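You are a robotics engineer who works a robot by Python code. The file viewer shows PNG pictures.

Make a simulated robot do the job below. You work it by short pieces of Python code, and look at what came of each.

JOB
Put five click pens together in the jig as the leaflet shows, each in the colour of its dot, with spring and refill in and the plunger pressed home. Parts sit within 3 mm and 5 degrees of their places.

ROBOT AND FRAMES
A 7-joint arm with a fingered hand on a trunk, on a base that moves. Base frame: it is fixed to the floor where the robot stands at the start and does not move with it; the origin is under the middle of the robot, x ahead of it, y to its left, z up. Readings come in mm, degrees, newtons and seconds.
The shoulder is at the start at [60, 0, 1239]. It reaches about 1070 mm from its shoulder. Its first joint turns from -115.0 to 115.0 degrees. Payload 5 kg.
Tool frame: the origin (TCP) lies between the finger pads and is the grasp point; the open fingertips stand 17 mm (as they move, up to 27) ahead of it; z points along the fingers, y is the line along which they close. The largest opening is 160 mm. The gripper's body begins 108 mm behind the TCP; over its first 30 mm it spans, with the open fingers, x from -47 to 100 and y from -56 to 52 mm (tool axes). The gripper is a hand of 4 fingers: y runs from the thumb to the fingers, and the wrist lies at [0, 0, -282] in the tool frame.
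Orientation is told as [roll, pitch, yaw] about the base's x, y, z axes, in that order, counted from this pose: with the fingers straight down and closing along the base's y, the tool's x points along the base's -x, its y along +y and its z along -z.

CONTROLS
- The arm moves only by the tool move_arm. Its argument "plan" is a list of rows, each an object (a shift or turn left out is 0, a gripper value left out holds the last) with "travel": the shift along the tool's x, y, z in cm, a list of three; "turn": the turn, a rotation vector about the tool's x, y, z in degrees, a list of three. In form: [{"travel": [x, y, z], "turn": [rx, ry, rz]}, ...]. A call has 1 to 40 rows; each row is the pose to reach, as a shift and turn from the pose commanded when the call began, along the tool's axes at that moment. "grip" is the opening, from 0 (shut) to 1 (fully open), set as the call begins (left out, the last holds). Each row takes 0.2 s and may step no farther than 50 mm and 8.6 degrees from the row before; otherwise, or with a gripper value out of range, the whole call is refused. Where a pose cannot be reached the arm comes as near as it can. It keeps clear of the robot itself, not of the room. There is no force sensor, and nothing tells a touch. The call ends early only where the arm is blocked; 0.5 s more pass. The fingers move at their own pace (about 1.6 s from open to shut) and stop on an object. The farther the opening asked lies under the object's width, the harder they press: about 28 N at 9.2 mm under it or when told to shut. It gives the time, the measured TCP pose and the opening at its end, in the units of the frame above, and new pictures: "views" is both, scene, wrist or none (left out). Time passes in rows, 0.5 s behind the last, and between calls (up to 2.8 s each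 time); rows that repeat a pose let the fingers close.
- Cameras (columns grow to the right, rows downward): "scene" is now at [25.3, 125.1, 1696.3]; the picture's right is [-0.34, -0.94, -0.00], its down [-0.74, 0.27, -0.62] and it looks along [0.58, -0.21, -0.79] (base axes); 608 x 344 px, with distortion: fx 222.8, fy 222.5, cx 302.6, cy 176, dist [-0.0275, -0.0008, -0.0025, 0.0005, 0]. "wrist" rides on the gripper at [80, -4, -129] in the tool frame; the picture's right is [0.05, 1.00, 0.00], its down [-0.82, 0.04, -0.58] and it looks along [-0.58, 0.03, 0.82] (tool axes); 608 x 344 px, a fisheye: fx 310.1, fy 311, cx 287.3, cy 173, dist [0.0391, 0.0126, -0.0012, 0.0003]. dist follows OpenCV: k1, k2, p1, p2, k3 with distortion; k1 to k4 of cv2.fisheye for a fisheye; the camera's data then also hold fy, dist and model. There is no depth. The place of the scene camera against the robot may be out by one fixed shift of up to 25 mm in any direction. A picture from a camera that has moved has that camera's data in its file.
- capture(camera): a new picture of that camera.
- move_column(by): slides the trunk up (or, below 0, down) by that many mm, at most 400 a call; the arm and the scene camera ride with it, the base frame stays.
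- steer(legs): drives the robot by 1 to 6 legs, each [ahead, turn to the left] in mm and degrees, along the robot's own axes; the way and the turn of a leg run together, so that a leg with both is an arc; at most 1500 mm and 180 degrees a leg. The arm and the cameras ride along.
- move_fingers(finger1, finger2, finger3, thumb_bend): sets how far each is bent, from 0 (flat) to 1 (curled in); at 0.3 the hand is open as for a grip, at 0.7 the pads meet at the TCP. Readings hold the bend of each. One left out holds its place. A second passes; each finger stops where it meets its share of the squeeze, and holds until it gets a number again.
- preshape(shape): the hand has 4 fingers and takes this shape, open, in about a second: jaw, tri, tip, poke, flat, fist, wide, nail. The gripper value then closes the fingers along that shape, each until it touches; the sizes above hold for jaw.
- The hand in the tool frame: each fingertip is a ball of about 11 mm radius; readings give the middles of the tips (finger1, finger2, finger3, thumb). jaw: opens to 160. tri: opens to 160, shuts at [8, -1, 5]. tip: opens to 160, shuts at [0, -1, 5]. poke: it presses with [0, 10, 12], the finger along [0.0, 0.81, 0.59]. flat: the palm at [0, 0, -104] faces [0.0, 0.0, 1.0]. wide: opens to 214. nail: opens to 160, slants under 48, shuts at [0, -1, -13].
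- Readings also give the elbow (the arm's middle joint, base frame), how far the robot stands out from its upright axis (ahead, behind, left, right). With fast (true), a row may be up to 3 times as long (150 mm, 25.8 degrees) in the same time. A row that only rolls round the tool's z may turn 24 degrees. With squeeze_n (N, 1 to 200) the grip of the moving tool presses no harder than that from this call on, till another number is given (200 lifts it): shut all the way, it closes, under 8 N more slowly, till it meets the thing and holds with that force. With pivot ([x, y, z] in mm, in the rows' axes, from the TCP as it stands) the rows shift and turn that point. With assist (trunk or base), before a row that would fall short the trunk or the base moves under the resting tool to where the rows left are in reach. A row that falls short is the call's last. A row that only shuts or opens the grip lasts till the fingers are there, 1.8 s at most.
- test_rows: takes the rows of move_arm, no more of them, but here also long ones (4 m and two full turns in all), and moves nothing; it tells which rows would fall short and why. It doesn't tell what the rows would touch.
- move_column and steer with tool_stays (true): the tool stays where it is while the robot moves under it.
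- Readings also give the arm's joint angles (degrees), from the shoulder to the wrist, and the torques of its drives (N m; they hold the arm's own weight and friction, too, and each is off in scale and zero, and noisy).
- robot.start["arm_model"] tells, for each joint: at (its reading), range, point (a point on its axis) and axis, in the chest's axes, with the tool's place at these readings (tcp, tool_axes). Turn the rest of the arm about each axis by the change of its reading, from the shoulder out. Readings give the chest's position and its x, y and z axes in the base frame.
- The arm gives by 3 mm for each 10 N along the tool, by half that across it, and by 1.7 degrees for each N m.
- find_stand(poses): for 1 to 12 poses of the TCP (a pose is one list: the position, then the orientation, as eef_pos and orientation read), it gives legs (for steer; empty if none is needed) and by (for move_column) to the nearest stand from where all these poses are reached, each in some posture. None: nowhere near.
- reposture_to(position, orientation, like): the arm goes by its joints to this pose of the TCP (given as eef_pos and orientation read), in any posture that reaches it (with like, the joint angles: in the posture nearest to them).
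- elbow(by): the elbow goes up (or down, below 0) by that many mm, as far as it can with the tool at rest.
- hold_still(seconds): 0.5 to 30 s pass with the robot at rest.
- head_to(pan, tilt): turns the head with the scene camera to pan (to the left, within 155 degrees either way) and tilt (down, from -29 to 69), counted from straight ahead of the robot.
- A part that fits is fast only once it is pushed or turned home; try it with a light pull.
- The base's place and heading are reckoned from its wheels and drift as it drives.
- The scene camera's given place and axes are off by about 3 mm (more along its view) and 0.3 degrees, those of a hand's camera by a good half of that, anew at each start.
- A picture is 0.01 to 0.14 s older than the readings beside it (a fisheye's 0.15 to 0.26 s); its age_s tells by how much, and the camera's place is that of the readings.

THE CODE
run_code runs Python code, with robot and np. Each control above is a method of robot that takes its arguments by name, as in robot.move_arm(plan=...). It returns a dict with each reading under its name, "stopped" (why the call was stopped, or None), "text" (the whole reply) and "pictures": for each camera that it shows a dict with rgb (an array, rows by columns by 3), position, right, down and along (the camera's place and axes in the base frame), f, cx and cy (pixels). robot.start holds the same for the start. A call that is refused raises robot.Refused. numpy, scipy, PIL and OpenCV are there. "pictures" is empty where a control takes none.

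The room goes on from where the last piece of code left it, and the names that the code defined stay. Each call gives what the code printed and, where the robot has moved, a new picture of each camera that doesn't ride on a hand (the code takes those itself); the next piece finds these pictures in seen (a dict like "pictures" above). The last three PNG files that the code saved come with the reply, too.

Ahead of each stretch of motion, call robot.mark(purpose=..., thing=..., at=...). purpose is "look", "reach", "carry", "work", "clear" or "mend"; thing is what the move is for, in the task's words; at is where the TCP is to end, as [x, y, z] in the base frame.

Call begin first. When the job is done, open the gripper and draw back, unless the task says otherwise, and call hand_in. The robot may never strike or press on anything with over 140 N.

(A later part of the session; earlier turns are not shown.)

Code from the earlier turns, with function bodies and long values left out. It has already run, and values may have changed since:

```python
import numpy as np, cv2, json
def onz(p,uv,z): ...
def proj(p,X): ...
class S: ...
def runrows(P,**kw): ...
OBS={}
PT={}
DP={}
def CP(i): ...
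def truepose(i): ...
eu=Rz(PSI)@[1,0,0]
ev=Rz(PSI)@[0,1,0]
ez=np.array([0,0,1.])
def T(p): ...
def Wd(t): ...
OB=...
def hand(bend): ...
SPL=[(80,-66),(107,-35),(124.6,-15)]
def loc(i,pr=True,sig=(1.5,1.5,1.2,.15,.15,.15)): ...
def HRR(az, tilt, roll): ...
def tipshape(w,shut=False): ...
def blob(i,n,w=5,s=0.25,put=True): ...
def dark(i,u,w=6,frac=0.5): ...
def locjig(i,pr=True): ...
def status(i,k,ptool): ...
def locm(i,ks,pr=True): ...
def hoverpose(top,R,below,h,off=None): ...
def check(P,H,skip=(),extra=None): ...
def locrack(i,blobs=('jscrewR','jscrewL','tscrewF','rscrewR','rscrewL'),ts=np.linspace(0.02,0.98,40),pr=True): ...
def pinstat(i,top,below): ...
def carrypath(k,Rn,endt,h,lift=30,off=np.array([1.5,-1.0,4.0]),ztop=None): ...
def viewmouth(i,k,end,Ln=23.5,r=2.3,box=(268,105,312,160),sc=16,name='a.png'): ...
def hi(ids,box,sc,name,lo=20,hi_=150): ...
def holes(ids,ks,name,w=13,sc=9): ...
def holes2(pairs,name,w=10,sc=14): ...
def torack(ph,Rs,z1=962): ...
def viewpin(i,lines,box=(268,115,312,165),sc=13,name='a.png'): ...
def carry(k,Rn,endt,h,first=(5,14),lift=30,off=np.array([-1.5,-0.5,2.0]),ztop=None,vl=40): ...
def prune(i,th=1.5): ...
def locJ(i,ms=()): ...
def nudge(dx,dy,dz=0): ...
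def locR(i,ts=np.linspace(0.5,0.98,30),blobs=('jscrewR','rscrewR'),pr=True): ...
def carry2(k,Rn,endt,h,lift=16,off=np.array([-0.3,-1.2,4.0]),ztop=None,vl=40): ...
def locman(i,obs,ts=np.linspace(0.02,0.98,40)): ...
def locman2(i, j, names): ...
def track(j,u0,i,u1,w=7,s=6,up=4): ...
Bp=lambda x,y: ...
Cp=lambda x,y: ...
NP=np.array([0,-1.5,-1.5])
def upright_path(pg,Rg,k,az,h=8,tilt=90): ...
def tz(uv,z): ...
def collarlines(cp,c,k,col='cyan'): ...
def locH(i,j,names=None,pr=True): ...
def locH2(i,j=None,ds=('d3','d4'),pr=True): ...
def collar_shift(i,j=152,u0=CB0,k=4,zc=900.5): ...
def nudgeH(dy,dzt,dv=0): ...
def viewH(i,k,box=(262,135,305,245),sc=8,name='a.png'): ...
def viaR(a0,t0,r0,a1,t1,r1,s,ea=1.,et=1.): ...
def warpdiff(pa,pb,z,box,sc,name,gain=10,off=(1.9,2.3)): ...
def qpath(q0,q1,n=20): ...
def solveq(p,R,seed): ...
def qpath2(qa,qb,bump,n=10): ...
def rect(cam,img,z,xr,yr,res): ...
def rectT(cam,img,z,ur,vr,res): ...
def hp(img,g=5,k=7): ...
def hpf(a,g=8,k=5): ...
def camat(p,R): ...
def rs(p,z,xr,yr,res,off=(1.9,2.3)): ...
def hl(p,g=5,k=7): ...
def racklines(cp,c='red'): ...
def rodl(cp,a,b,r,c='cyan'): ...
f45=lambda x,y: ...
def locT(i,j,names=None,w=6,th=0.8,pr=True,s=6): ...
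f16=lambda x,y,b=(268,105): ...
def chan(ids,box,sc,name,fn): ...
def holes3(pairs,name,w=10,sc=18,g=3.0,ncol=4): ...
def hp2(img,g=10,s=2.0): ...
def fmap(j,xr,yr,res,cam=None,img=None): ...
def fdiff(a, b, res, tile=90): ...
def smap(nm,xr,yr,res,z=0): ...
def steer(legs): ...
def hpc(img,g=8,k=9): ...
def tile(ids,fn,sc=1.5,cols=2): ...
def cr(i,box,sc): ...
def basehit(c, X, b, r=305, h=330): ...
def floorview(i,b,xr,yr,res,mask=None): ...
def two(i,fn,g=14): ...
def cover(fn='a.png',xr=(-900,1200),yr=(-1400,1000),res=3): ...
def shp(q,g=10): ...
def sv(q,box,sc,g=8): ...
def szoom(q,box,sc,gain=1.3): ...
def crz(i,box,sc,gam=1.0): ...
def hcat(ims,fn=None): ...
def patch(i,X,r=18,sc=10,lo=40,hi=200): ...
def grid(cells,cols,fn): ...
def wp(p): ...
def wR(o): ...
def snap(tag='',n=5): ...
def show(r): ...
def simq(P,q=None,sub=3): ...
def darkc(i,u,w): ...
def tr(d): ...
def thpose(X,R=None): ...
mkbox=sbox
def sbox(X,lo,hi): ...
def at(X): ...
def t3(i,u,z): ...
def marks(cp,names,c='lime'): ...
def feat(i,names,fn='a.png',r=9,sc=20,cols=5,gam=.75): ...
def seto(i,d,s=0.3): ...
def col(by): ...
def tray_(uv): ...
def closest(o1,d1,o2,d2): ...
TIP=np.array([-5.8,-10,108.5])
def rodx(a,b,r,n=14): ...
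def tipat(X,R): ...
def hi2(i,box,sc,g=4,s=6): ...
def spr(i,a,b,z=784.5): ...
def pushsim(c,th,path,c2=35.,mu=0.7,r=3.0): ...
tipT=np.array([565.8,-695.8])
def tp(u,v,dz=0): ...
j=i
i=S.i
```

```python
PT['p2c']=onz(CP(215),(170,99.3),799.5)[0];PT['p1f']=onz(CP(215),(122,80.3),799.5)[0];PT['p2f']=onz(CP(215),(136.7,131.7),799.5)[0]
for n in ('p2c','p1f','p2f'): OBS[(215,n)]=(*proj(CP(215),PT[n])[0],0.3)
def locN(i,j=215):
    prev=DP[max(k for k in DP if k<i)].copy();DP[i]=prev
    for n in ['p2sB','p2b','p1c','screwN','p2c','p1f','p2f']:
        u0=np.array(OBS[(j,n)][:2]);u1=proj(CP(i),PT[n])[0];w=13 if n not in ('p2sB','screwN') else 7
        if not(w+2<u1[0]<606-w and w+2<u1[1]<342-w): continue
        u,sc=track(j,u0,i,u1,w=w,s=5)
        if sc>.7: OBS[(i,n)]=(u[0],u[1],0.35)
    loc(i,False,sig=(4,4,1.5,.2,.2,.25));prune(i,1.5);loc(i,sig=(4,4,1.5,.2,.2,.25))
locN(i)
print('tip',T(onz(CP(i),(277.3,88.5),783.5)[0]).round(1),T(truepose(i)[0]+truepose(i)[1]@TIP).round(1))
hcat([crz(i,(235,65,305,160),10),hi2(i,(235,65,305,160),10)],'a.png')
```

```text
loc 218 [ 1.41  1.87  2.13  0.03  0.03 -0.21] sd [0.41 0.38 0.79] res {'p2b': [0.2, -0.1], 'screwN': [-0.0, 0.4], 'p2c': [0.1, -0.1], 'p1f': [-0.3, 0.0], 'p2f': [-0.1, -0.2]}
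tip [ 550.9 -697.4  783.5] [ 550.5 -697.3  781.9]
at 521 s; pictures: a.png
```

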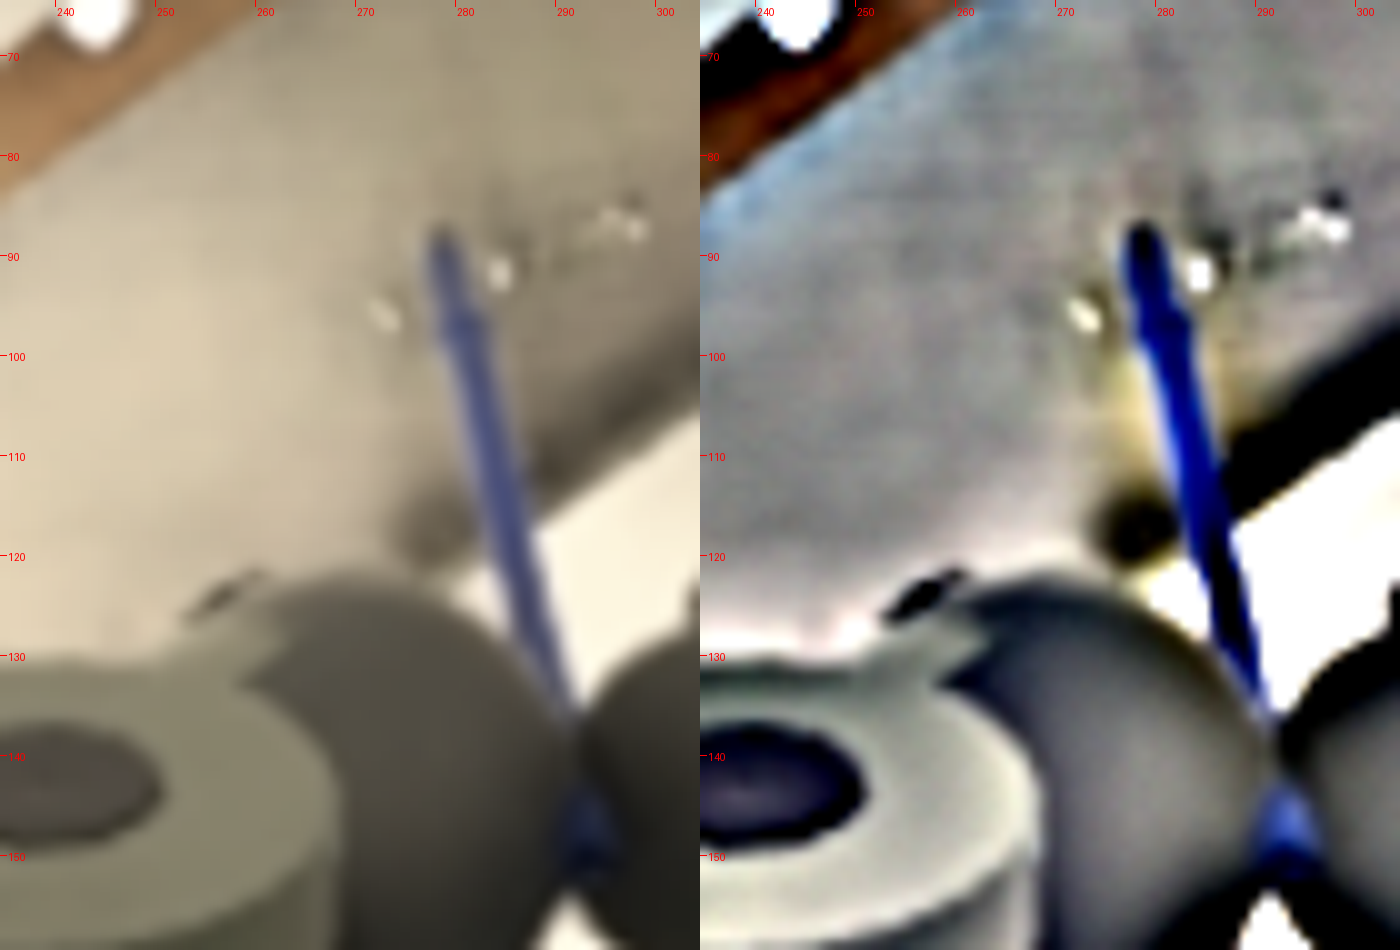

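```python
A,B=spr(i,(271.3,96.7),(299,86))
print('tip',T(onz(CP(i),(278.7,87.7),782.8)[0]).round(1))
c0=((A+B)/2)[:2];th0=np.degrees(np.arctan2(B[0]-A[0],A[1]-B[1]))
t_=np.array([np.sin(np.radians(th0)),-np.cos(np.radians(th0))]);n_=np.array([-np.cos(np.radians(th0)),-np.sin(np.radians(th0))])
for e in (4,6,8):
  for ang in (20,35,50):
    s=c0+t_*e-n_*5;d=np.array([-np.cos(np.radians(ang)),-np.sin(np.radians(ang))])
    print(e,ang,s.round(1),pushsim(c0,th0,[s,s+d*10,s+d*15,s+d*20,s+d*25]))
```

```text
L [ 543.1 -699.9  784.5] R [ 566.3 -705.9  784.5] c [ 554.7 -702.9  784.5] len 24.0 angle from v 75.5
tip [ 552.1 -697.8  782.8]
4 20 [ 559.8 -699. ] [([551.8, -705.6], 85.0), ([550.9, -706.8], 94.0), ([550.7, -707.3], 100.0), ([550.6, -707.4], 102.0)]
4 35 [ 559.8 -699. ] [([549.3, -707.2], 73.0), ([545.5, -710.2], 75.0), ([542.0, -713.3], 78.0), ([539.0, -716.3], 84.0)]
4 50 [ 559.8 -699. ] [([549.4, -707.6], 56.0), ([546.2, -710.4], 39.0), ([543.3, -713.2], 20.0), ([540.7, -715.8], 1.0)]
6 20 [ 561.7 -699.5] [([551.1, -705.7], 75.0), ([548.9, -707.8], 83.0), ([548.0, -709.1], 93.0), ([547.7, -709.6], 99.0)]
6 35 [ 561.7 -699.5] [([549.3, -706.2], 59.0), ([545.2, -708.3], 46.0), ([541.4, -710.1], 30.0), ([537.8, -712.0], 12.0)]
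6 50 [ 561.7 -699.5] [([550.0, -706.2], 46.0), ([547.7, -708.3], 22.0), ([545.8, -710.3], 1.0), ([544.5, -711.0], -14.0)]
8 20 [ 563.7 -700. ] [([551.1, -705.3], 66.0), ([547.4, -707.5], 66.0), ([544.0, -709.7], 72.0), ([541.6, -711.8], 82.0)]
8 35 [ 563.7 -700. ] [([550.1, -705.3], 51.0), ([546.6, -706.6], 32.0), ([543.7, -708.1], 9.0), ([541.2, -709.6], -13.0)]
8 50 [ 563.7 -700. ] [([550.9, -705.2], 42.0), ([549.3, -706.9], 19.0), ([548.0, -708.3], -1.0), ([547.1, -708.7], -14.0)]
at 521 s; pictures: none, as the robot has not moved
```

```python
def pushsim2(c,th,path,c2=35.,mu=0.7,r=3.0,ds=0.1):
    c=np.array(c,float);th=np.radians(th)
    for a,b in zip(path[:-1],path[1:]):
        a=np.array(a,float);b=np.array(b,float);n=int(np.linalg.norm(b-a)/ds)+1;dv=(b-a)/n
        for k in range(n):
            p=a+dv*(k+1);t=np.array([np.sin(th),-np.cos(th)]);nn=np.array([-np.cos(th),-np.sin(th)])
            if (p-c)@nn>0: nn=-nn
            e=(p-c)@t;g=-(p-c)@nn-r
            if g>=0 or abs(e)>12: continue
            rc=t*e-nn*2.2;pr=np.array([-rc[1],rc[0]]);M=np.eye(2)+np.outer(pr,pr)/c2
            f=np.linalg.solve(M,dv-nn*(dv@nn)+nn*(-g))
            if abs(f@t)>mu*(f@nn): d=nn+np.sign(f@t)*mu*t;f=d*(-g)/(nn@M@d)
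            c=c+f;th+=pr@f/c2
    return np.r_[c,np.degrees(th)]
def arcpath(s,a0,a1,L,n=6):
    P=[np.array(s,float)]
    for k in range(n):
        a=np.radians(a0+(a1-a0)*(k+.5)/n);P.append(P[-1]+L/n*np.array([np.cos(a),np.sin(a)]))
    return P
res=[]
for e in (3,4.5,6):
  for a0,a1 in ((90,180),(100,170),(110,190),(120,180),(105,210),(125,160),(135,170),(135,200)):
    for L in (24,30,36):
        s=c0+t_*e+n_*4.5+np.array([np.cos(np.radians(a0)),0])*-1.2;pth=arcpath(s,a0,a1,L)
        o=np.array([pushsim2(c0+d,th0,pth,c2=c2,mu=mu,ds=.2) for d,c2,mu in (((0,0),35,.7),((1,0),35,.7),((-1,0),35,.7),((0,1),35,.7),((0,-1),35,.7),((0,0),50,.7),((0,0),35,.4))])
        res.append((e,a0,a1,L,o.mean(0).round(1),o.std(0).round(1)))
for r in sorted(res,key=lambda r:r[4][0]+2*r[5][0]+abs(r[4][1]+695)*.7+max(0,165-r[4][2])*.3)[:14]: print(r)
```

```text
(6, 90, 180, 30, array([ 537.2, -692.5,  174. ]), array([ 1.1,  1.5, 19.9]))
(6, 100, 170, 36, array([ 534.1, -688.7,  195.4]), array([ 2. ,  1.6, 20.6]))
(6, 90, 180, 36, array([ 536.4, -690.6,  213.3]), array([ 1.9,  1. , 14.7]))
(4.5, 90, 180, 36, array([ 533.3, -686.2,  163.6]), array([ 2.2,  2.7, 40.2]))
(6, 100, 170, 30, array([ 536.9, -689.5,  150.9]), array([ 1.2,  2.7, 29.9]))
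(6, 90, 180, 24, array([ 541.8, -692.4,  127.9]), array([ 1.8,  2.3, 19.2]))
(4.5, 90, 180, 30, array([ 539. , -688.1,  125.8]), array([ 3.9,  2.6, 33.5]))
(4.5, 100, 170, 36, array([ 536.5, -684.5,  131.1]), array([ 5.8,  2.6, 50.9]))
(6, 100, 170, 24, array([ 542.7, -691.1,  114.3]), array([ 2.9,  1.9, 22.1]))
(4.5, 90, 180, 24, array([ 544.7, -690.6,  101.3]), array([ 3.8,  0.8, 17.4]))
(4.5, 100, 170, 30, array([ 541.4, -687.6,  106.2]), array([ 5.7,  1.8, 34.1]))
(6, 105, 210, 30, array([ 548.8, -693.9,   88. ]), array([2.5, 0.5, 6.8]))
(6, 105, 210, 24, array([ 550.9, -696.3,   86.7]), array([1.5, 0.3, 5.3]))
(6, 110, 190, 24, array([ 550.1, -695.1,   84.3]), array([2. , 0.6, 5.4]))
at 521 s; pictures: none, as the robot has not moved
```

```python
tipT=np.array([551.8,-698.0])
s=c0+t_*6.3+n_*4.5;arc=arcpath(s,92,182,30,n=8)
print(pushsim2(c0,th0,arc),np.round(arc,1).tolist())
pre=[(555,-695.5),(566,-695.5),(573,-701),(572,-710.5),(565,-712.5),(s[0],-712.5),tuple(s)]
runrows([tp(u,v,0.4) for u,v in pre+arc[1:]])
snap('spring pushed 3',10);i=S.i;locN(i)
hcat([crz(i,(240,60,310,150),10),hi2(i,(240,60,310,150),10)],'a.png')
```

```text
[ 537.19 -694.4   184.78] [[559.6, -708.8], [559.2, -705.1], [557.9, -701.5], [556.1, -698.3], [553.6, -695.5], [550.6, -693.2], [547.2, -691.5], [543.6, -690.6], [539.9, -690.3]]
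t 524.5 stop None T [ 535.6 -696.1  892.4] w 0.1 q [60.4, 70.9, 33.0, 87.0, -62.1, 38.9, 16.8] chest 1366.6
   err [ 0.6 -1.3  3.9] [-0.12 -0.04  0.41]
pic 219 spring pushed 3
loc 219 [ 5.43  3.54  1.26  0.02 -0.   -0.11] sd [0.4  0.37 0.72] res {'p2b': [0.0, -0.1], 'screwN': [0.1, 0.1], 'p2c': [0.2, 0.1], 'p1f': [-0.1, -0.1], 'p2f': [-0.1, -0.1]}
at 525 s; pictures: scene, a.png
```

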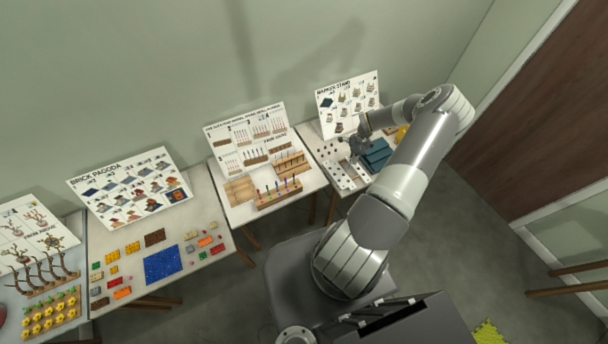

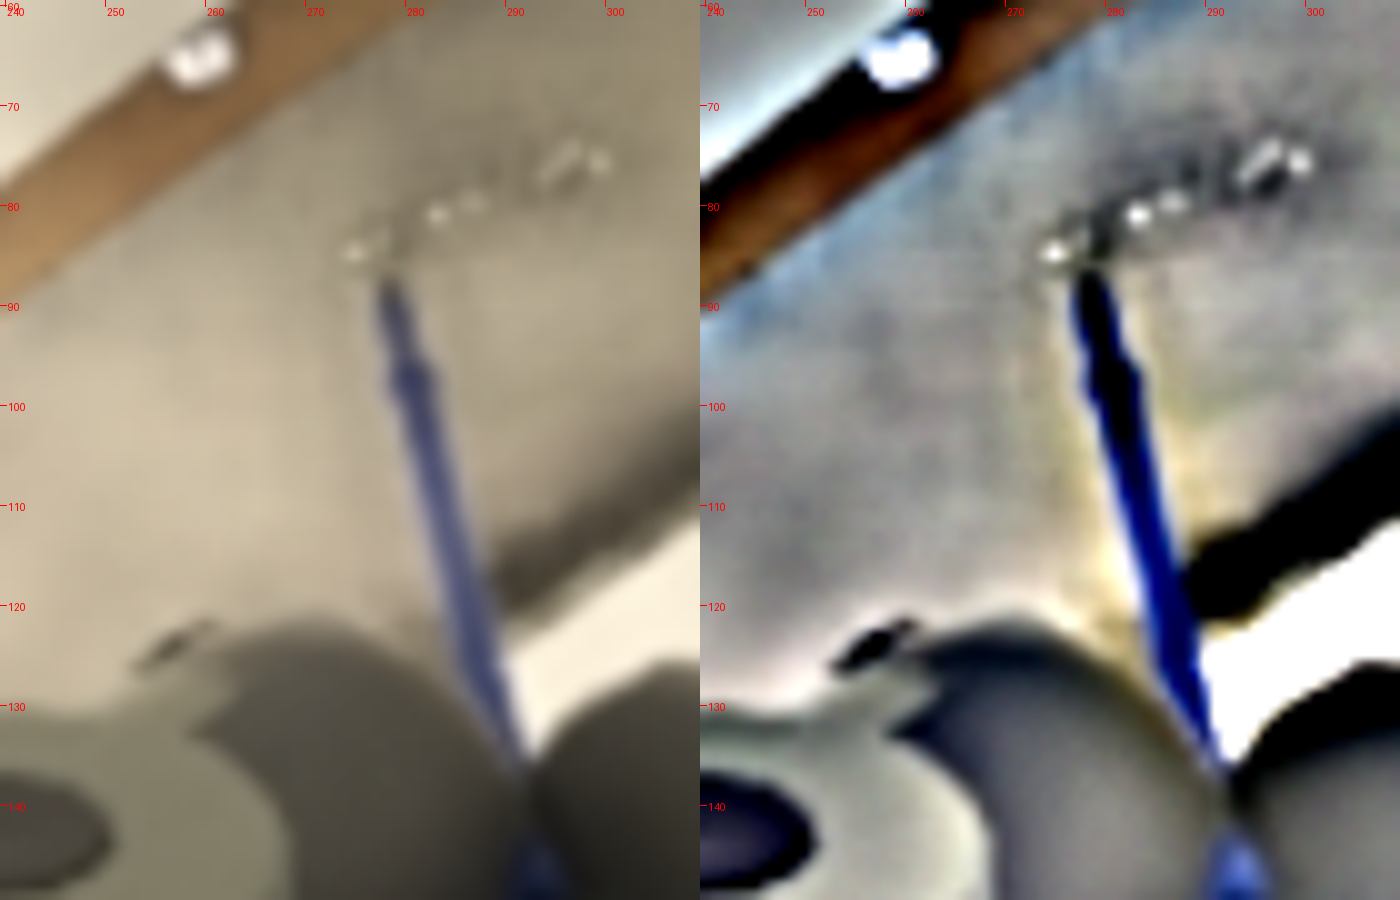

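```python
A3,B3=spr(i,(273.5,85.5),(300.5,75))
print('tip',T(onz(CP(i),(278.3,87.3),783.3)[0]).round(1),T(truepose(i)[0]+truepose(i)[1]@TIP).round(1))
data=[((580.8,-692.5),7.6,[(590.6,-690.9),(565.8,-695.3)],(564.3,-697.8,38)),((564.3,-697.8),38,[(573,-697.9),(552.1,-697.8)],(554.7,-702.9,75.5)),(tuple(c0),th0,[np.array(p)+(0.7,0.7) for p in arc],(*((A3+B3)/2)[:2],np.degrees(np.arctan2(B3[0]-A3[0],A3[1]-B3[1]))))]
for c2 in (35,70,140,400):
    for mu in (0.05,0.15,0.3,0.5):
        print(c2,mu,[ (pushsim2(c,t,p,c2=c2,mu=mu,ds=.2)-np.array(o)).round(0).tolist() for c,t,p,o in data])
```

```text
L [ 540.3 -686.9  784.5] R [ 562.7 -692.6  784.5] c [ 551.5 -689.7  784.5] len 23.2 angle from v 75.7
tip [ 542.3 -690.7  783.3] [ 540.9 -690.6  782.9]
35 0.05 [[-2.0, 3.0, -36.0], [2.0, -1.0, -15.0], [-10.0, 4.0, 52.0]]
35 0.15 [[-1.0, 2.0, -34.0], [1.0, -0.0, -16.0], [-14.0, 0.0, 88.0]]
35 0.3 [[-1.0, 2.0, -34.0], [-1.0, 1.0, -20.0], [-13.0, -3.0, 115.0]]
35 0.5 [[-1.0, 2.0, -34.0], [-4.0, 3.0, -31.0], [-12.0, -4.0, 125.0]]
70 0.05 [[-1.0, 2.0, -32.0], [1.0, -1.0, -22.0], [1.0, 3.0, 15.0]]
70 0.15 [[-1.0, 2.0, -32.0], [-0.0, -1.0, -23.0], [-2.0, 4.0, 19.0]]
70 0.3 [[-1.0, 2.0, -32.0], [-2.0, 0.0, -27.0], [-6.0, 4.0, 28.0]]
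70 0.5 [[-1.0, 2.0, -32.0], [-4.0, 2.0, -33.0], [-12.0, 3.0, 46.0]]
140 0.05 [[-1.0, 2.0, -31.0], [0.0, -2.0, -28.0], [4.0, 2.0, 8.0]]
140 0.15 [[-1.0, 2.0, -31.0], [-1.0, -1.0, -29.0], [2.0, 2.0, 10.0]]
140 0.3 [[-1.0, 2.0, -31.0], [-2.0, 0.0, -31.0], [-1.0, 3.0, 13.0]]
140 0.5 [[-1.0, 2.0, -31.0], [-4.0, 2.0, -35.0], [-5.0, 4.0, 18.0]]
400 0.05 [[-1.0, 2.0, -31.0], [-0.0, -2.0, -34.0], [5.0, 0.0, 3.0]]
400 0.15 [[-1.0, 2.0, -31.0], [-1.0, -1.0, -34.0], [4.0, 1.0, 4.0]]
400 0.3 [[-1.0, 2.0, -31.0], [-2.0, 0.0, -35.0], [2.0, 1.0, 5.0]]
400 0.5 [[-1.0, 2.0, -31.0], [-4.0, 2.0, -36.0], [-1.0, 2.0, 6.0]]
at 525 s; pictures: none, as the robot has not moved
```

```python
def psim(c,th,path,c2,mu,de,ds=.25,an=1.):
    th=np.radians(th);t=np.array([np.sin(th),-np.cos(th)]);c=np.array(c,float)+t*de
    for a,b in zip(path[:-1],path[1:]):
        a=np.array(a,float);b=np.array(b,float);n=int(np.linalg.norm(b-a)/ds)+1;dv=(b-a)/n
        for k in range(n):
            p=a+dv*(k+1);t=np.array([np.sin(th),-np.cos(th)]);nn=np.array([-np.cos(th),-np.sin(th)])
            if (p-c)@nn>0: nn=-nn
            e=(p-c)@t;g=-(p-c)@nn-3.
            if g>=0 or abs(e+de)>12: continue
            rc=t*e-nn*2.2;pr=np.array([-rc[1],rc[0]]);A_=np.outer(nn,nn)+np.outer(t,t)*an;M=A_+np.outer(pr,pr)/c2
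            f=np.linalg.solve(M,dv-nn*(dv@nn)+nn*(-g))
            if abs(f@t)>mu*(f@nn): d=nn+np.sign(f@t)*mu*t;f=d*(-g)/(nn@M@d)
            c=c+A_@f;th+=pr@f/c2
    return np.r_[c-de*np.array([np.sin(th),-np.cos(th)]),np.degrees(th)]
fits=[]
for c2 in (25,35,50,70,100,140):
  for mu in (0.05,0.2,0.4,0.7):
    for de in (0,1,2,3,4):
      for an in (1,.2):
        r=np.array([psim(c,t,p,c2,mu,de,an=an)-np.array(o) for c,t,p,o in data]);fits.append((float(((r/[1.5,1.5,10])**2).sum()),c2,mu,de,an,r.round(0).tolist()))
fits.sort(key=lambda x:x[0])
for f in fits[:10]: print(f)
```

```text
(3.131283082159905, 100, 0.4, 4, 1, [[-1.0, 0.0, 6.0], [1.0, 0.0, -14.0], [1.0, 1.0, -3.0]])
(4.843051029371687, 100, 0.4, 3, 1, [[-1.0, 1.0, -1.0], [-0.0, 0.0, -16.0], [-0.0, 2.0, 3.0]])
(5.259525549465596, 70, 0.4, 3, 1, [[-0.0, 0.0, 10.0], [1.0, 0.0, -11.0], [-1.0, 2.0, 5.0]])
(5.259818069620817, 140, 0.4, 4, 1, [[-1.0, 1.0, -3.0], [-0.0, 0.0, -18.0], [1.0, 1.0, -2.0]])
(5.315836585496501, 70, 0.2, 2, 1, [[-1.0, 0.0, -1.0], [2.0, -1.0, -14.0], [1.0, 2.0, 6.0]])
(5.853544013982509, 70, 0.4, 4, 1, [[1.0, -1.0, 18.0], [2.0, 0.0, -9.0], [0.0, 1.0, -3.0]])
(7.210351908142562, 50, 0.7, 1, 0.2, [[-1.0, 1.0, -4.0], [3.0, -0.0, -7.0], [1.0, 1.0, 3.0]])
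(7.334114838209175, 100, 0.2, 3, 1, [[-1.0, 0.0, -1.0], [1.0, -1.0, -16.0], [3.0, 0.0, -1.0]])
(7.491004601865688, 70, 0.2, 3, 1, [[1.0, -1.0, 10.0], [2.0, -1.0, -11.0], [2.0, 0.0, -1.0]])
(7.900565580128735, 140, 0.4, 3, 1, [[-1.0, 1.0, -9.0], [-1.0, 0.0, -21.0], [0.0, 1.0, 2.0]])
at 525 s; pictures: none, as the robot has not moved
```

```python
ENS=[(f[1],f[2],f[3],f[4]) for f in fits[:8]]+[(35,.3,0,1)]
def tn(th): r=np.radians(th);return np.array([np.sin(r),-np.cos(r)]),np.array([-np.cos(r),-np.sin(r)])
def evalp(c,th,pth,ds=.4):
    o=[]
    for n,(c2,mu,de,an) in enumerate(ENS):
        for d in (((1,0),(-1,0)),((0,1),(0,-1)))[n%2]: o.append(psim(np.array(c)+d,th,pth,c2,mu,de,ds=ds,an=an))
    return np.array(o)
c3=((A3+B3)/2)[:2];th3=75.7;t_,n_=tn(th3);res=[]
for e in (7.5,9):
  for a0,a1 in ((270,180),(260,190),(255,170),(245,195),(280,190),(265,210)):
    for L in (24,30,36):
        s=c3+t_*e-n_*4.5;pth=arcpath(s,a0,a1,L);o=evalp(c3,th3,pth)
        res.append((e,a0,a1,L,o.mean(0).round(1),o.std(0).round(1),pth[-1].round(1)))
for r in sorted(res,key=lambda r:abs(r[4][2])*.5+r[5][2]*.7+max(0,-703-r[4][1])*2)[:12]: print(r)
```

```text
(9, 265, 210, 30, array([ 544.6, -699.9,    7.3]), array([ 3.4,  4.6, 11.8]), array([ 545.8, -712. ]))
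(9, 265, 210, 36, array([ 545.2, -700.2,    8.3]), array([ 4.1,  5.8, 11.1]), array([ 542.7, -716.9]))
(9, 270, 180, 30, array([ 540.9, -698. ,    0.1]), array([ 4.1,  2.9, 18.2]), array([ 542.2, -706.8]))
(9, 260, 190, 30, array([ 539.8, -698.7,    0.8]), array([ 4.1,  3. , 19. ]), array([ 541.4, -707.6]))
(9, 260, 190, 36, array([ 539.4, -700.3,   -6.2]), array([ 5.7,  4.2, 15.8]), array([ 537.4, -711.6]))
(7.5, 265, 210, 36, array([ 541.7, -703.8,    5.2]), array([ 4.9,  6.7, 14.5]), array([ 541.3, -716.5]))
(9, 270, 180, 36, array([ 540.8, -699.5,   -5.4]), array([ 5.7,  4. , 18.2]), array([ 538.4, -710.6]))
(7.5, 280, 190, 36, array([ 542.8, -701.7,    5.6]), array([ 5.3,  6. , 18.7]), array([ 541.2, -713.9]))
(9, 265, 210, 24, array([ 544.8, -698.4,   13.3]), array([ 2.4,  3.1, 13.8]), array([ 548.9, -707.1]))
(7.5, 280, 190, 30, array([ 542.6, -700.6,    9.6]), array([ 4. ,  4.5, 16.8]), array([ 544.3, -709.4]))
(7.5, 265, 210, 30, array([ 542.1, -702.5,   11. ]), array([ 3.7,  5.2, 15.9]), array([ 544.4, -711.6]))
(7.5, 270, 180, 36, array([ 537.5, -701.9,    2.4]), array([ 6.2,  4.9, 22.1]), array([ 536.9, -710.2]))
at 525 s; pictures: none, as the robot has not moved
```

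```python
tipT=np.array([542.0,-690.7])
s=c3+t_*8.7-n_*4.5;arc=arcpath(s,265,185,30,n=8);print(np.round(arc,1).tolist(),evalp(c3,th3,arc[:6]).mean(0),evalp(c3,th3,arc[:6]).std(0))
pre=[(538,-692.5),(533.5,-688),(535,-681.5),(548,-681),(560,-682.5),(s[0]+.3,s[1]+2.5),tuple(s)]
runrows([tp(u,v) for u,v in pre+arc[1:6]])
snap('spring pushed 4',10);i=S.i;locN(i)
hcat([crz(i,(240,60,310,150),10),hi2(i,(240,60,310,150),10)],'a.png')
```

```text
[[561.0, -687.5], [560.4, -691.2], [559.1, -694.8], [557.2, -698.0], [554.8, -700.9], [552.0, -703.3], [548.7, -705.2], [545.2, -706.4], [541.5, -707.1]] [ 545.79 -697.08   26.31] [ 1.55  2.19 14.9 ]
t 527.3 stop None T [ 546.4 -708.   890.5] w 0.1 q [59.8, 72.3, 33.1, 83.1, -60.4, 40.9, 13.4] chest 1366.6
   err [ 1.3 -0.4  2. ] [-0.07  0.05  0.41]
pic 220 spring pushed 4
loc 220 [ 2.92  3.09  1.5   0.    0.03 -0.05] sd [0.42 0.38 0.76] res {'p2b': [0.0, -0.3], 'screwN': [-0.1, 0.6], 'p2c': [0.2, -0.1], 'p1f': [-0.2, -0.0], 'p2f': [0.0, -0.0]}
at 527 s; pictures: scene, a.png
```

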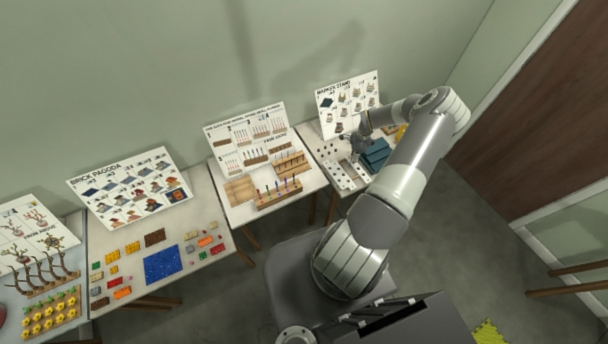

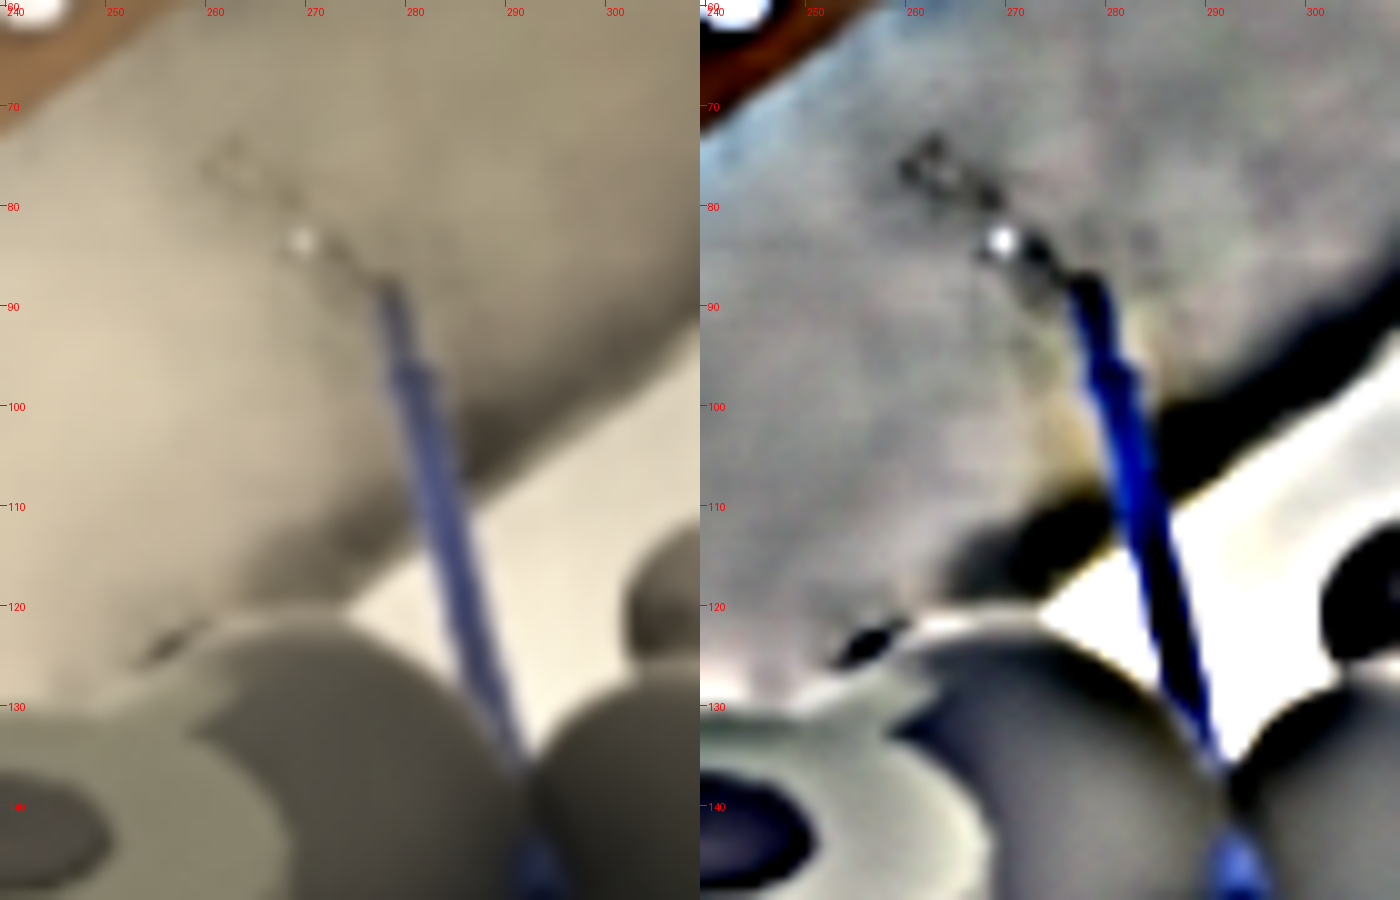

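```python
A4,B4=spr(i,(260.8,74.8),(279.3,92))
tip4=T(onz(CP(i),(278.3,87.3),783.3)[0]);print('tip',tip4.round(1))
c4=((A4+B4)/2)[:2];th4=np.degrees(np.arctan2(B4[0]-A4[0],A4[1]-B4[1]))
data.append((tuple(c3),th3,[np.array(p)+(tip4[:2]-arc[5]) for p in arc[:6]],(*c4,th4)))
fits=[]
for c2 in (35,50,70,100,140):
  for mu in (0.05,0.2,0.4,0.7):
    for de in (0,1,2,3,4):
      for an in (1,.2):
        r=np.array([psim(c,t,p,c2,mu,de,an=an)-np.array(o) for c,t,p,o in data]);fits.append((float(((r/[1.5,1.5,10])**2).sum()),c2,mu,de,an,r.round(0).tolist()))
fits.sort(key=lambda x:x[0])
for f in fits[:6]: print(f)
ENS=[(f[1],f[2],f[3],f[4]) for f in fits[:8]]
for e in (1,2,3,4):
    for L in (12,16):
        s=c4+np.array([5.,-e]);o=evalp(c4,th4,[s,s+[-L-2,0]]);print(e,L,s.round(1),o.mean(0).round(1),o.std(0).round(1))
```

```text
L [ 544.9 -685.3  784.5] R [ 548.3 -705.7  784.5] c [ 546.6 -695.5  784.5] len 20.7 angle from v 9.4
tip [ 549.8 -702.4  783.3]
(7.6096871619672255, 50, 0.7, 1, 0.2, [[-1.0, 1.0, -4.0], [3.0, -0.0, -7.0], [1.0, 1.0, 3.0], [-1.0, -1.0, -2.0]])
(9.09977043733268, 50, 0.4, 1, 0.2, [[-1.0, 1.0, -6.0], [3.0, -1.0, -10.0], [2.0, 2.0, 6.0], [-1.0, -1.0, -0.0]])
(10.607006122704622, 50, 0.2, 1, 0.2, [[-1.0, 0.0, -8.0], [3.0, -1.0, -11.0], [1.0, 2.0, 8.0], [-1.0, -0.0, 1.0]])
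(10.982403996240508, 50, 0.2, 2, 1, [[0.0, -1.0, 11.0], [2.0, -0.0, -9.0], [-1.0, 2.0, 9.0], [-1.0, -2.0, 6.0]])
(11.768252590784986, 50, 0.05, 1, 1, [[-1.0, 0.0, -8.0], [3.0, -1.0, -13.0], [0.0, 3.0, 13.0], [-1.0, -1.0, 2.0]])
(11.96396054246441, 35, 0.7, 1, 0.2, [[-0.0, -0.0, 10.0], [4.0, 0.0, -2.0], [-0.0, 2.0, 5.0], [1.0, 1.0, -13.0]])
1 12 [ 551.6 -696.5] [ 535.  -697.3   21.9] [ 0.8  1.6 12.6]
1 16 [ 551.6 -696.5] [ 531.9 -698.3   29.2] [ 1.7  2.1 16.5]
2 12 [ 551.6 -697.5] [ 534.8 -696.1    4.8] [ 0.5  1.7 16.1]
2 16 [ 551.6 -697.5] [ 531.4 -696.3    4. ] [ 1.1  2.4 24.8]
3 12 [ 551.6 -698.5] [ 535.6 -695.1  -12.1] [ 1.1  1.3 14.9]
3 16 [ 551.6 -698.5] [ 532.6 -694.5  -20.3] [ 2.   1.7 20.4]
4 12 [ 551.6 -699.5] [ 537.  -694.4  -26.6] [1.3 1.  9.6]
4 16 [ 551.6 -699.5] [ 535.  -693.6  -39.4] [ 2.1  1.  10.4]
at 527 s; pictures: none, as the robot has not moved
```

```python
tipT=tip4[:2].copy()
runrows([tp(553,-701),tp(554,-698.5),tp(551,-698.5),tp(547.5,-698.5),tp(544,-698.5),tp(540.5,-698.5),tp(538,-698.5)])
snap('spring pushed 5',10);i=S.i;locN(i)
hcat([crz(i,(240,60,310,150),10),hi2(i,(240,60,310,150),10)],'a.png')
```

```text
t 529.3 stop None T [ 534.8 -704.   889.7] w 0.1 q [61.1, 71.9, 33.5, 85.4, -62.3, 39.9, 15.2] chest 1366.0
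   err [ 1.5 -0.3  1.2] [-0.07  0.05  0.41]
pic 221 spring pushed 5
loc 221 [ 0.43  2.98 -0.58 -0.01 -0.01 -0.24] sd [0.46 0.39 0.83] res {'screwN': [-0.2, 0.5], 'p2c': [0.2, -0.0], 'p1f': [-0.3, -0.2], 'p2f': [0.2, -0.2]}
at 529 s; pictures: scene, a.png
```

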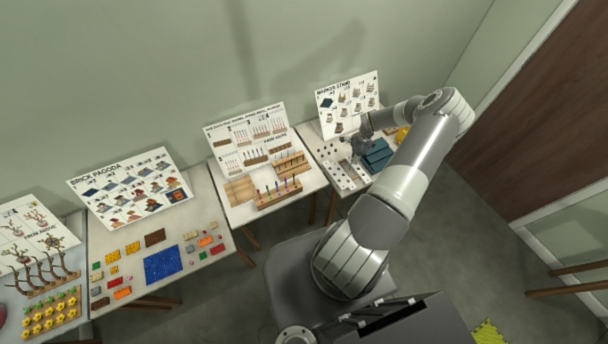

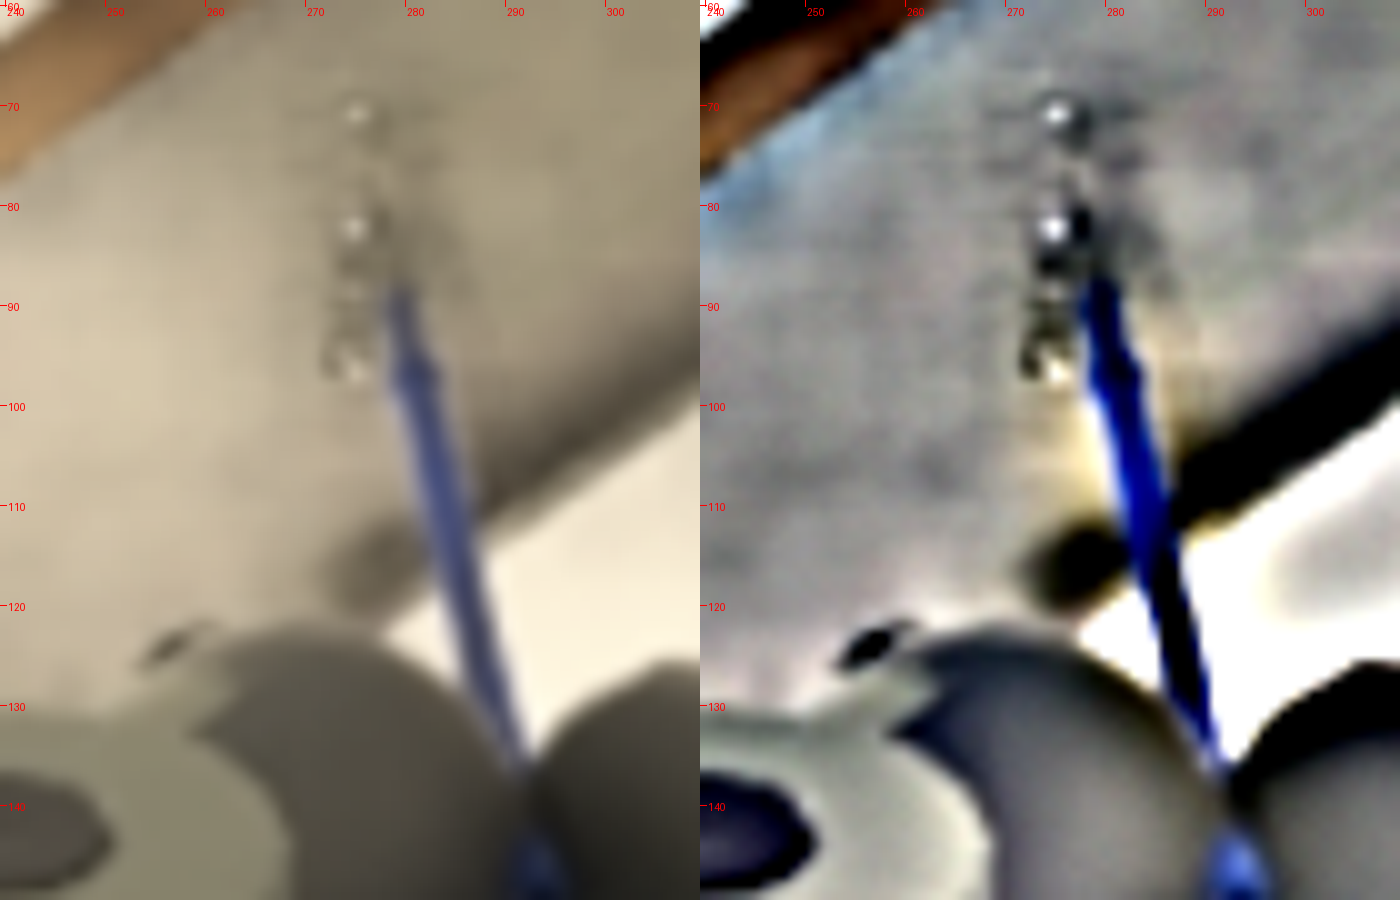

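```python
A5,B5=spr(i,(276.2,69.5),(273.7,97.7))
tip5=T(onz(CP(i),(279.3,87.5),782.8)[0]);print('tip',tip5.round(1))
c5=((A5+B5)/2)[:2];th5=np.degrees(np.arctan2(B5[0]-A5[0],A5[1]-B5[1]));t_,n_=tn(th5)
for e in (-3,-5,-8):
    for L in (5,7,9,11):
        s=c5+t_*e-n_*4.5;d=np.array([np.cos(np.radians(168)),np.sin(np.radians(168))]);o=evalp(c5,th5,[s,s+d*L]);print(e,L,s.round(1),(s+d*L).round(1),o.mean(0).round(1),o.std(0).round(1))
```

```text
L [ 544.6 -685.9  784.5] R [ 529.3 -703.6  784.5] c [ 536.9 -694.7  784.5] len 23.4 angle from v -40.9
tip [ 537.7 -699.8  782.8]
-3 5 [ 542.3 -695.4] [ 537.4 -694.4] [ 534.6 -693.2  -35.4] [0.4 0.7 3.4]
-3 7 [ 542.3 -695.4] [ 535.5 -694. ] [ 533.  -692.3  -34.1] [0.5 0.8 5.2]
-3 9 [ 542.3 -695.4] [ 533.5 -693.5] [ 531.4 -691.5  -34.1] [0.6 0.9 7.3]
-3 11 [ 542.3 -695.4] [ 531.5 -693.1] [ 529.9 -690.6  -35.3] [0.9 1.1 9.7]
-5 5 [ 543.6 -693.9] [ 538.7 -692.9] [ 534.9 -693.5  -31.1] [0.3 0.7 3.3]
-5 7 [ 543.6 -693.9] [ 536.8 -692.4] [ 533.3 -692.8  -26.3] [0.3 0.8 4.3]
-5 9 [ 543.6 -693.9] [ 534.8 -692. ] [ 531.6 -692.2  -22.3] [0.3 1.  5.8]
-5 11 [ 543.6 -693.9] [ 532.9 -691.6] [ 529.8 -691.6  -18.9] [0.2 1.2 7.8]
-8 5 [ 545.6 -691.6] [ 540.7 -690.6] [ 535.5 -693.9  -29. ] [0.4 0.7 3.1]
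-8 7 [ 545.6 -691.6] [ 538.7 -690.2] [ 534.3 -693.4  -21.5] [0.3 0.8 3.5]
-8 9 [ 545.6 -691.6] [ 536.8 -689.8] [ 532.9 -693.1  -14.1] [0.2 0.9 3.9]
-8 11 [ 545.6 -691.6] [ 534.8 -689.4] [ 531.4 -692.9   -6.8] [0.3 0.9 4.6]
at 529 s; pictures: none, as the robot has not moved
```

```python
tipT=tip5[:2].copy()
s=c5+t_*-8.3-n_*4.5;d=np.array([np.cos(np.radians(168)),np.sin(np.radians(168))])
runrows([tp(542.5,-699.5),tp(547.5,-694.5),tp(*(s-d*1.5)),tp(*(s+d*2)),tp(*(s+d*5.5)),tp(*(s+d*9)),tp(*(s+d*11)),tp(*(s+d*11)),tp(*(s+d*7),2),tp(*(s+d*3),12)])
snap('spring pushed 6',10);i=S.i;locN(i)
hcat([crz(i,(240,60,310,150),10),hi2(i,(240,60,310,150),10)],'a.png')
```

```text
t 531.8 stop None T [ 541.1 -695.3  903.4] w 0.1 q [60.3, 70.0, 33.5, 86.8, -61.4, 40.0, 16.0] chest 1365.9
   err [ 2.7 -0.4  2.9] [-0.07  0.05  0.41]
pic 222 spring pushed 6
loc 222 [ 1.22  2.57 -0.49 -0.01 -0.05 -0.07] sd [0.43 0.4  0.76] res {'p2b': [-0.1, -0.1], 'screwN': [0.1, 0.2], 'p2c': [-0.1, 0.1], 'p1f': [-0.0, -0.0], 'p2f': [0.1, -0.2]}
at 532 s; pictures: scene, a.png
```

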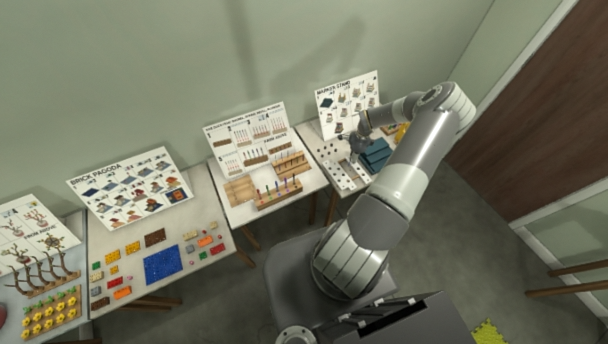

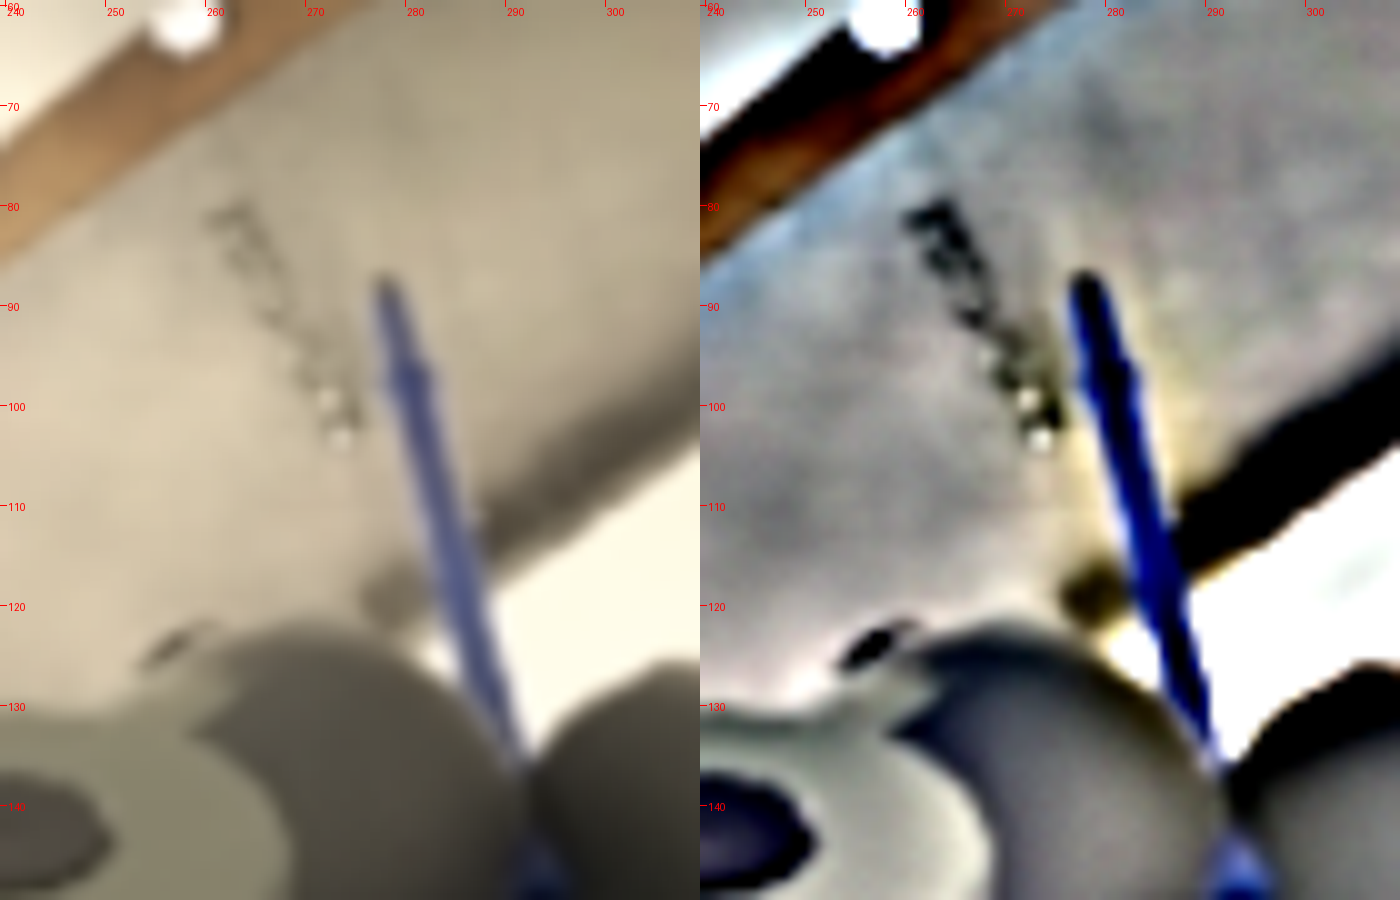

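```python
A6,B6=spr(i,(262,80.3),(274,103.3))
def onx(uv,x):
    o,d=tray_(uv);return (o+d*(x-o[0])/d[0]).round(1)
for x in (11,13,15):
    print(x,'tip shape f2',onx((364.3,147.3),x),onx((426,200),x),'th',onx((222.3,144),x),onx((141,185),x),'| nail f2',onx((385,158.5),x),onx((462,210),x),'th',onx((192,146.5),x),onx((106.5,191),x))
print(tipshape(12))
```

```text
L [ 534.3 -681.1  784.5] R [ 530.3 -703.6  784.5] c [ 532.3 -692.4  784.5] len 22.8 angle from v -10.0
11 tip shape f2 [ 11.   33.4 -10.4] [ 11.   50.7 -47.4] th [ 11.  -31.1 -13.6] [ 11.  -57.2 -45.6] | nail f2 [ 11.   41.2 -19.3] [ 11.   64.5 -52.9] th [ 11.  -44.3 -16.6] [ 11.  -70.  -50.5]
13 tip shape f2 [ 13.   32.3 -14. ] [ 13.   49.  -49.8] th [ 13.  -30.4 -17. ] [ 13.  -55.7 -48.1] | nail f2 [ 13.   39.9 -22.5] [ 13.   62.4 -55.2] th [ 13.  -43.2 -19.9] [ 13.  -68.1 -52.8]
15 tip shape f2 [ 15.   31.2 -17.5] [ 15.   47.4 -52.2] th [ 15.  -29.6 -20.4] [ 15.  -54.2 -50.6] | nail f2 [ 15.   38.5 -25.8] [ 15.   60.4 -57.5] th [ 15.  -42.1 -23.3] [ 15.  -66.3 -55.2]
{'b': [0.3, 0.3, 0.3, 0.3], 'f1': [(80, -66), (107, -35), (124.6, -15)], 'f3': [(80, -66), (107, -35), (124.6, -15)], 'f2': [(53.16, -46), (35.18, -8.4), (16.4, 6)], 'th': [(-56.88, -48), (-32.04, -14), (-18.4, 4)]}
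at 532 s; pictures: none, as the robot has not moved
```

```python
def nailshape(shut=False):
    if shut: return {'b':[.3]*4,'f1':[(77,-62),(99,-28),(112,-4.5)],'f3':[(77,-62),(99,-28),(112,-4.5)],'f2':[(58,-52),(31,-19),(6,-12)],'th':[(-65,-50),(-37,-17),(-12.4,-15)]}
    return {'b':[.3]*4,'f1':SPL,'f3':SPL,'f2':[(64.5,-53),(41.2,-19.5),(17.7,-12.3)],'th':[(-70,-51),(-44,-17.5),(-19.7,-13.4)]}
OB['spine']=mkbox(472,610,-656,-674,782,786)
OB['plate2']=mkbox(415,617,-621,-663.7,795,800);OB['plate3']=mkbox(412,613,-717.8,-761,795,800)
for a,u in enumerate((682.5,722)):
    for b,v in enumerate((-614,-658,-702)): OB['knob%d%d'%(a,b)]=(lambda u,v:lambda X:np.hypot(np.maximum(np.hypot(X[:,0]-u,X[:,1]-v)-7.5,0),np.maximum(X[:,2]-803,0)))(u,v)
def nailclear(u,v,th,roll=-4,n=4):
    R=HRR(100.3+th,0,roll);p=Wd([u,v,782.3])-R@NP*[1,1,0]-ez*0.5;out={}
    for sh in (False,True):
        C,N=hand(nailshape(sh));X=T(p+C[:,:3]@R.T)
        for k,fn in OB.items():
            if k in ('ntable',): continue
            dd=fn(X)-C[:,3];j=dd.argmin()
            if k not in out or dd[j]<out[k][0]: out[k]=(round(float(dd[j]),1),k,N[j])
    return sorted(out.values())[:n]
for u,v,th in ((533,-688,-10),(537,-691,-7),(540,-692,-7),(542,-693,-7),(545,-694,-7),(542,-696,-7),(542,-693,-2),(542,-693,-12),(542,-696,-15)): print(u,v,th,nailclear(u,v,th))
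c6=((A6+B6)/2)[:2];th6=-10.
for dv in (-1,0,1):
    pth=[(526.9,-690.9+dv),(537.8,-696.7+dv)];o=evalp(c6,th6,pth);print(dv,o.mean(0).round(1),o.std(0).round(1))
```

```text
533 -688 -10 [(-6.4, 'railF', 'thmid'), (-0.9, 'spine', 'thmid'), (2.3, 'plate2', 'thmid'), (8.1, 'plate3', 'f3tip')]
537 -691 -7 [(-3.8, 'railF', 'thmid'), (2.5, 'spine', 'thmid'), (7.8, 'plate2', 'thmid'), (8.0, 'knob01', 'f1tip')]
540 -692 -7 [(-1.6, 'railF', 'thmid'), (3.3, 'spine', 'thmid'), (6.8, 'knob01', 'f1tip'), (8.8, 'plate2', 'thmid')]
542 -693 -7 [(-0.4, 'railF', 'thmid'), (4.1, 'spine', 'thmid'), (6.5, 'knob01', 'f1tip'), (8.3, 'railB', 'f2mid')]
545 -694 -7 [(1.7, 'railF', 'thmid'), (4.9, 'spine', 'thmid'), (5.7, 'railB', 'f2mid'), (5.9, 'knob01', 'f1tip')]
542 -696 -7 [(-0.4, 'railF', 'thmid'), (6.3, 'plate3', 'f2mid'), (6.6, 'knob02', 'f1tip'), (6.6, 'spine', 'thmid')]
542 -693 -2 [(-0.6, 'railF', 'thmid'), (-0.2, 'knob01', 'f1tip'), (7.2, 'spine', 'thmid'), (8.0, 'railB', 'f2mid')]
542 -693 -12 [(-0.3, 'knob02', 'f1tip'), (0.1, 'railF', 'thmid'), (1.2, 'spine', 'thmid'), (5.4, 'plate2', 'thmid')]
542 -696 -15 [(-4.9, 'knob02', 'f1tip'), (0.6, 'railF', 'thmid'), (0.8, 'plate3', 'f2mid'), (1.8, 'spine', 'thmid')]
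-1 [ 540.  -693.6    9.6] [0.8 1.4 9.6]
0 [ 540.6 -694.2    1.1] [ 0.6  1.5 10.7]
1 [ 540.8 -694.9   -8.6] [ 0.3  1.4 11. ]
at 532 s; pictures: none, as the robot has not moved
```

```python
pt,Rt=truepose(i);zt=(pt+Rt@TIP)[2];tip6=T(onz(CP(i),(278,87),zt)[0]);print(tip6.round(1));tipT=tip6[:2].copy()
dz=-12+0.3
a=np.array([526.5,-689.9]);b=np.array([541.0,-696.8]);print(evalp(c6,th6,[a,b]).mean(0))
runrows([tp(534,-690,0),tp(524,-688.7,-3),tp(522.5,-688,dz+1),tp(523,-688.2,dz)]+[tp(*(a+(b-a)*s),dz) for s in (0,.22,.44,.66,.86,1,1)]+[tp(*(b-[3,-1.5]),dz+2),tp(*(b-[6,-3]),dz+12)])
snap('spring pushed 7',10);i=S.i;locN(i)
hcat([crz(i,(245,60,315,150),10),hi2(i,(245,60,315,150),10)],'a.png')
```

```text
[ 542.8 -691.3  794.3]
[ 543.73 -695.7    -7.36]
t 534.8 stop None T [ 530.8 -696.7  904.4] w 0.1 q [61.7, 69.5, 33.8, 88.4, -62.4, 39.5, 16.6] chest 1365.7
   err [0.  0.3 3.6] [-0.12 -0.04  0.41]
pic 223 spring pushed 7
loc 223 [ 2.36  2.88 -0.94 -0.02 -0.07 -0.11] sd [0.44 0.4  0.77] res {'p2b': [-0.3, 0.1], 'screwN': [0.3, 0.1], 'p2c': [-0.0, 0.2], 'p1f': [-0.1, -0.2], 'p2f': [0.1, -0.2]}
at 535 s; pictures: scene, a.png
```

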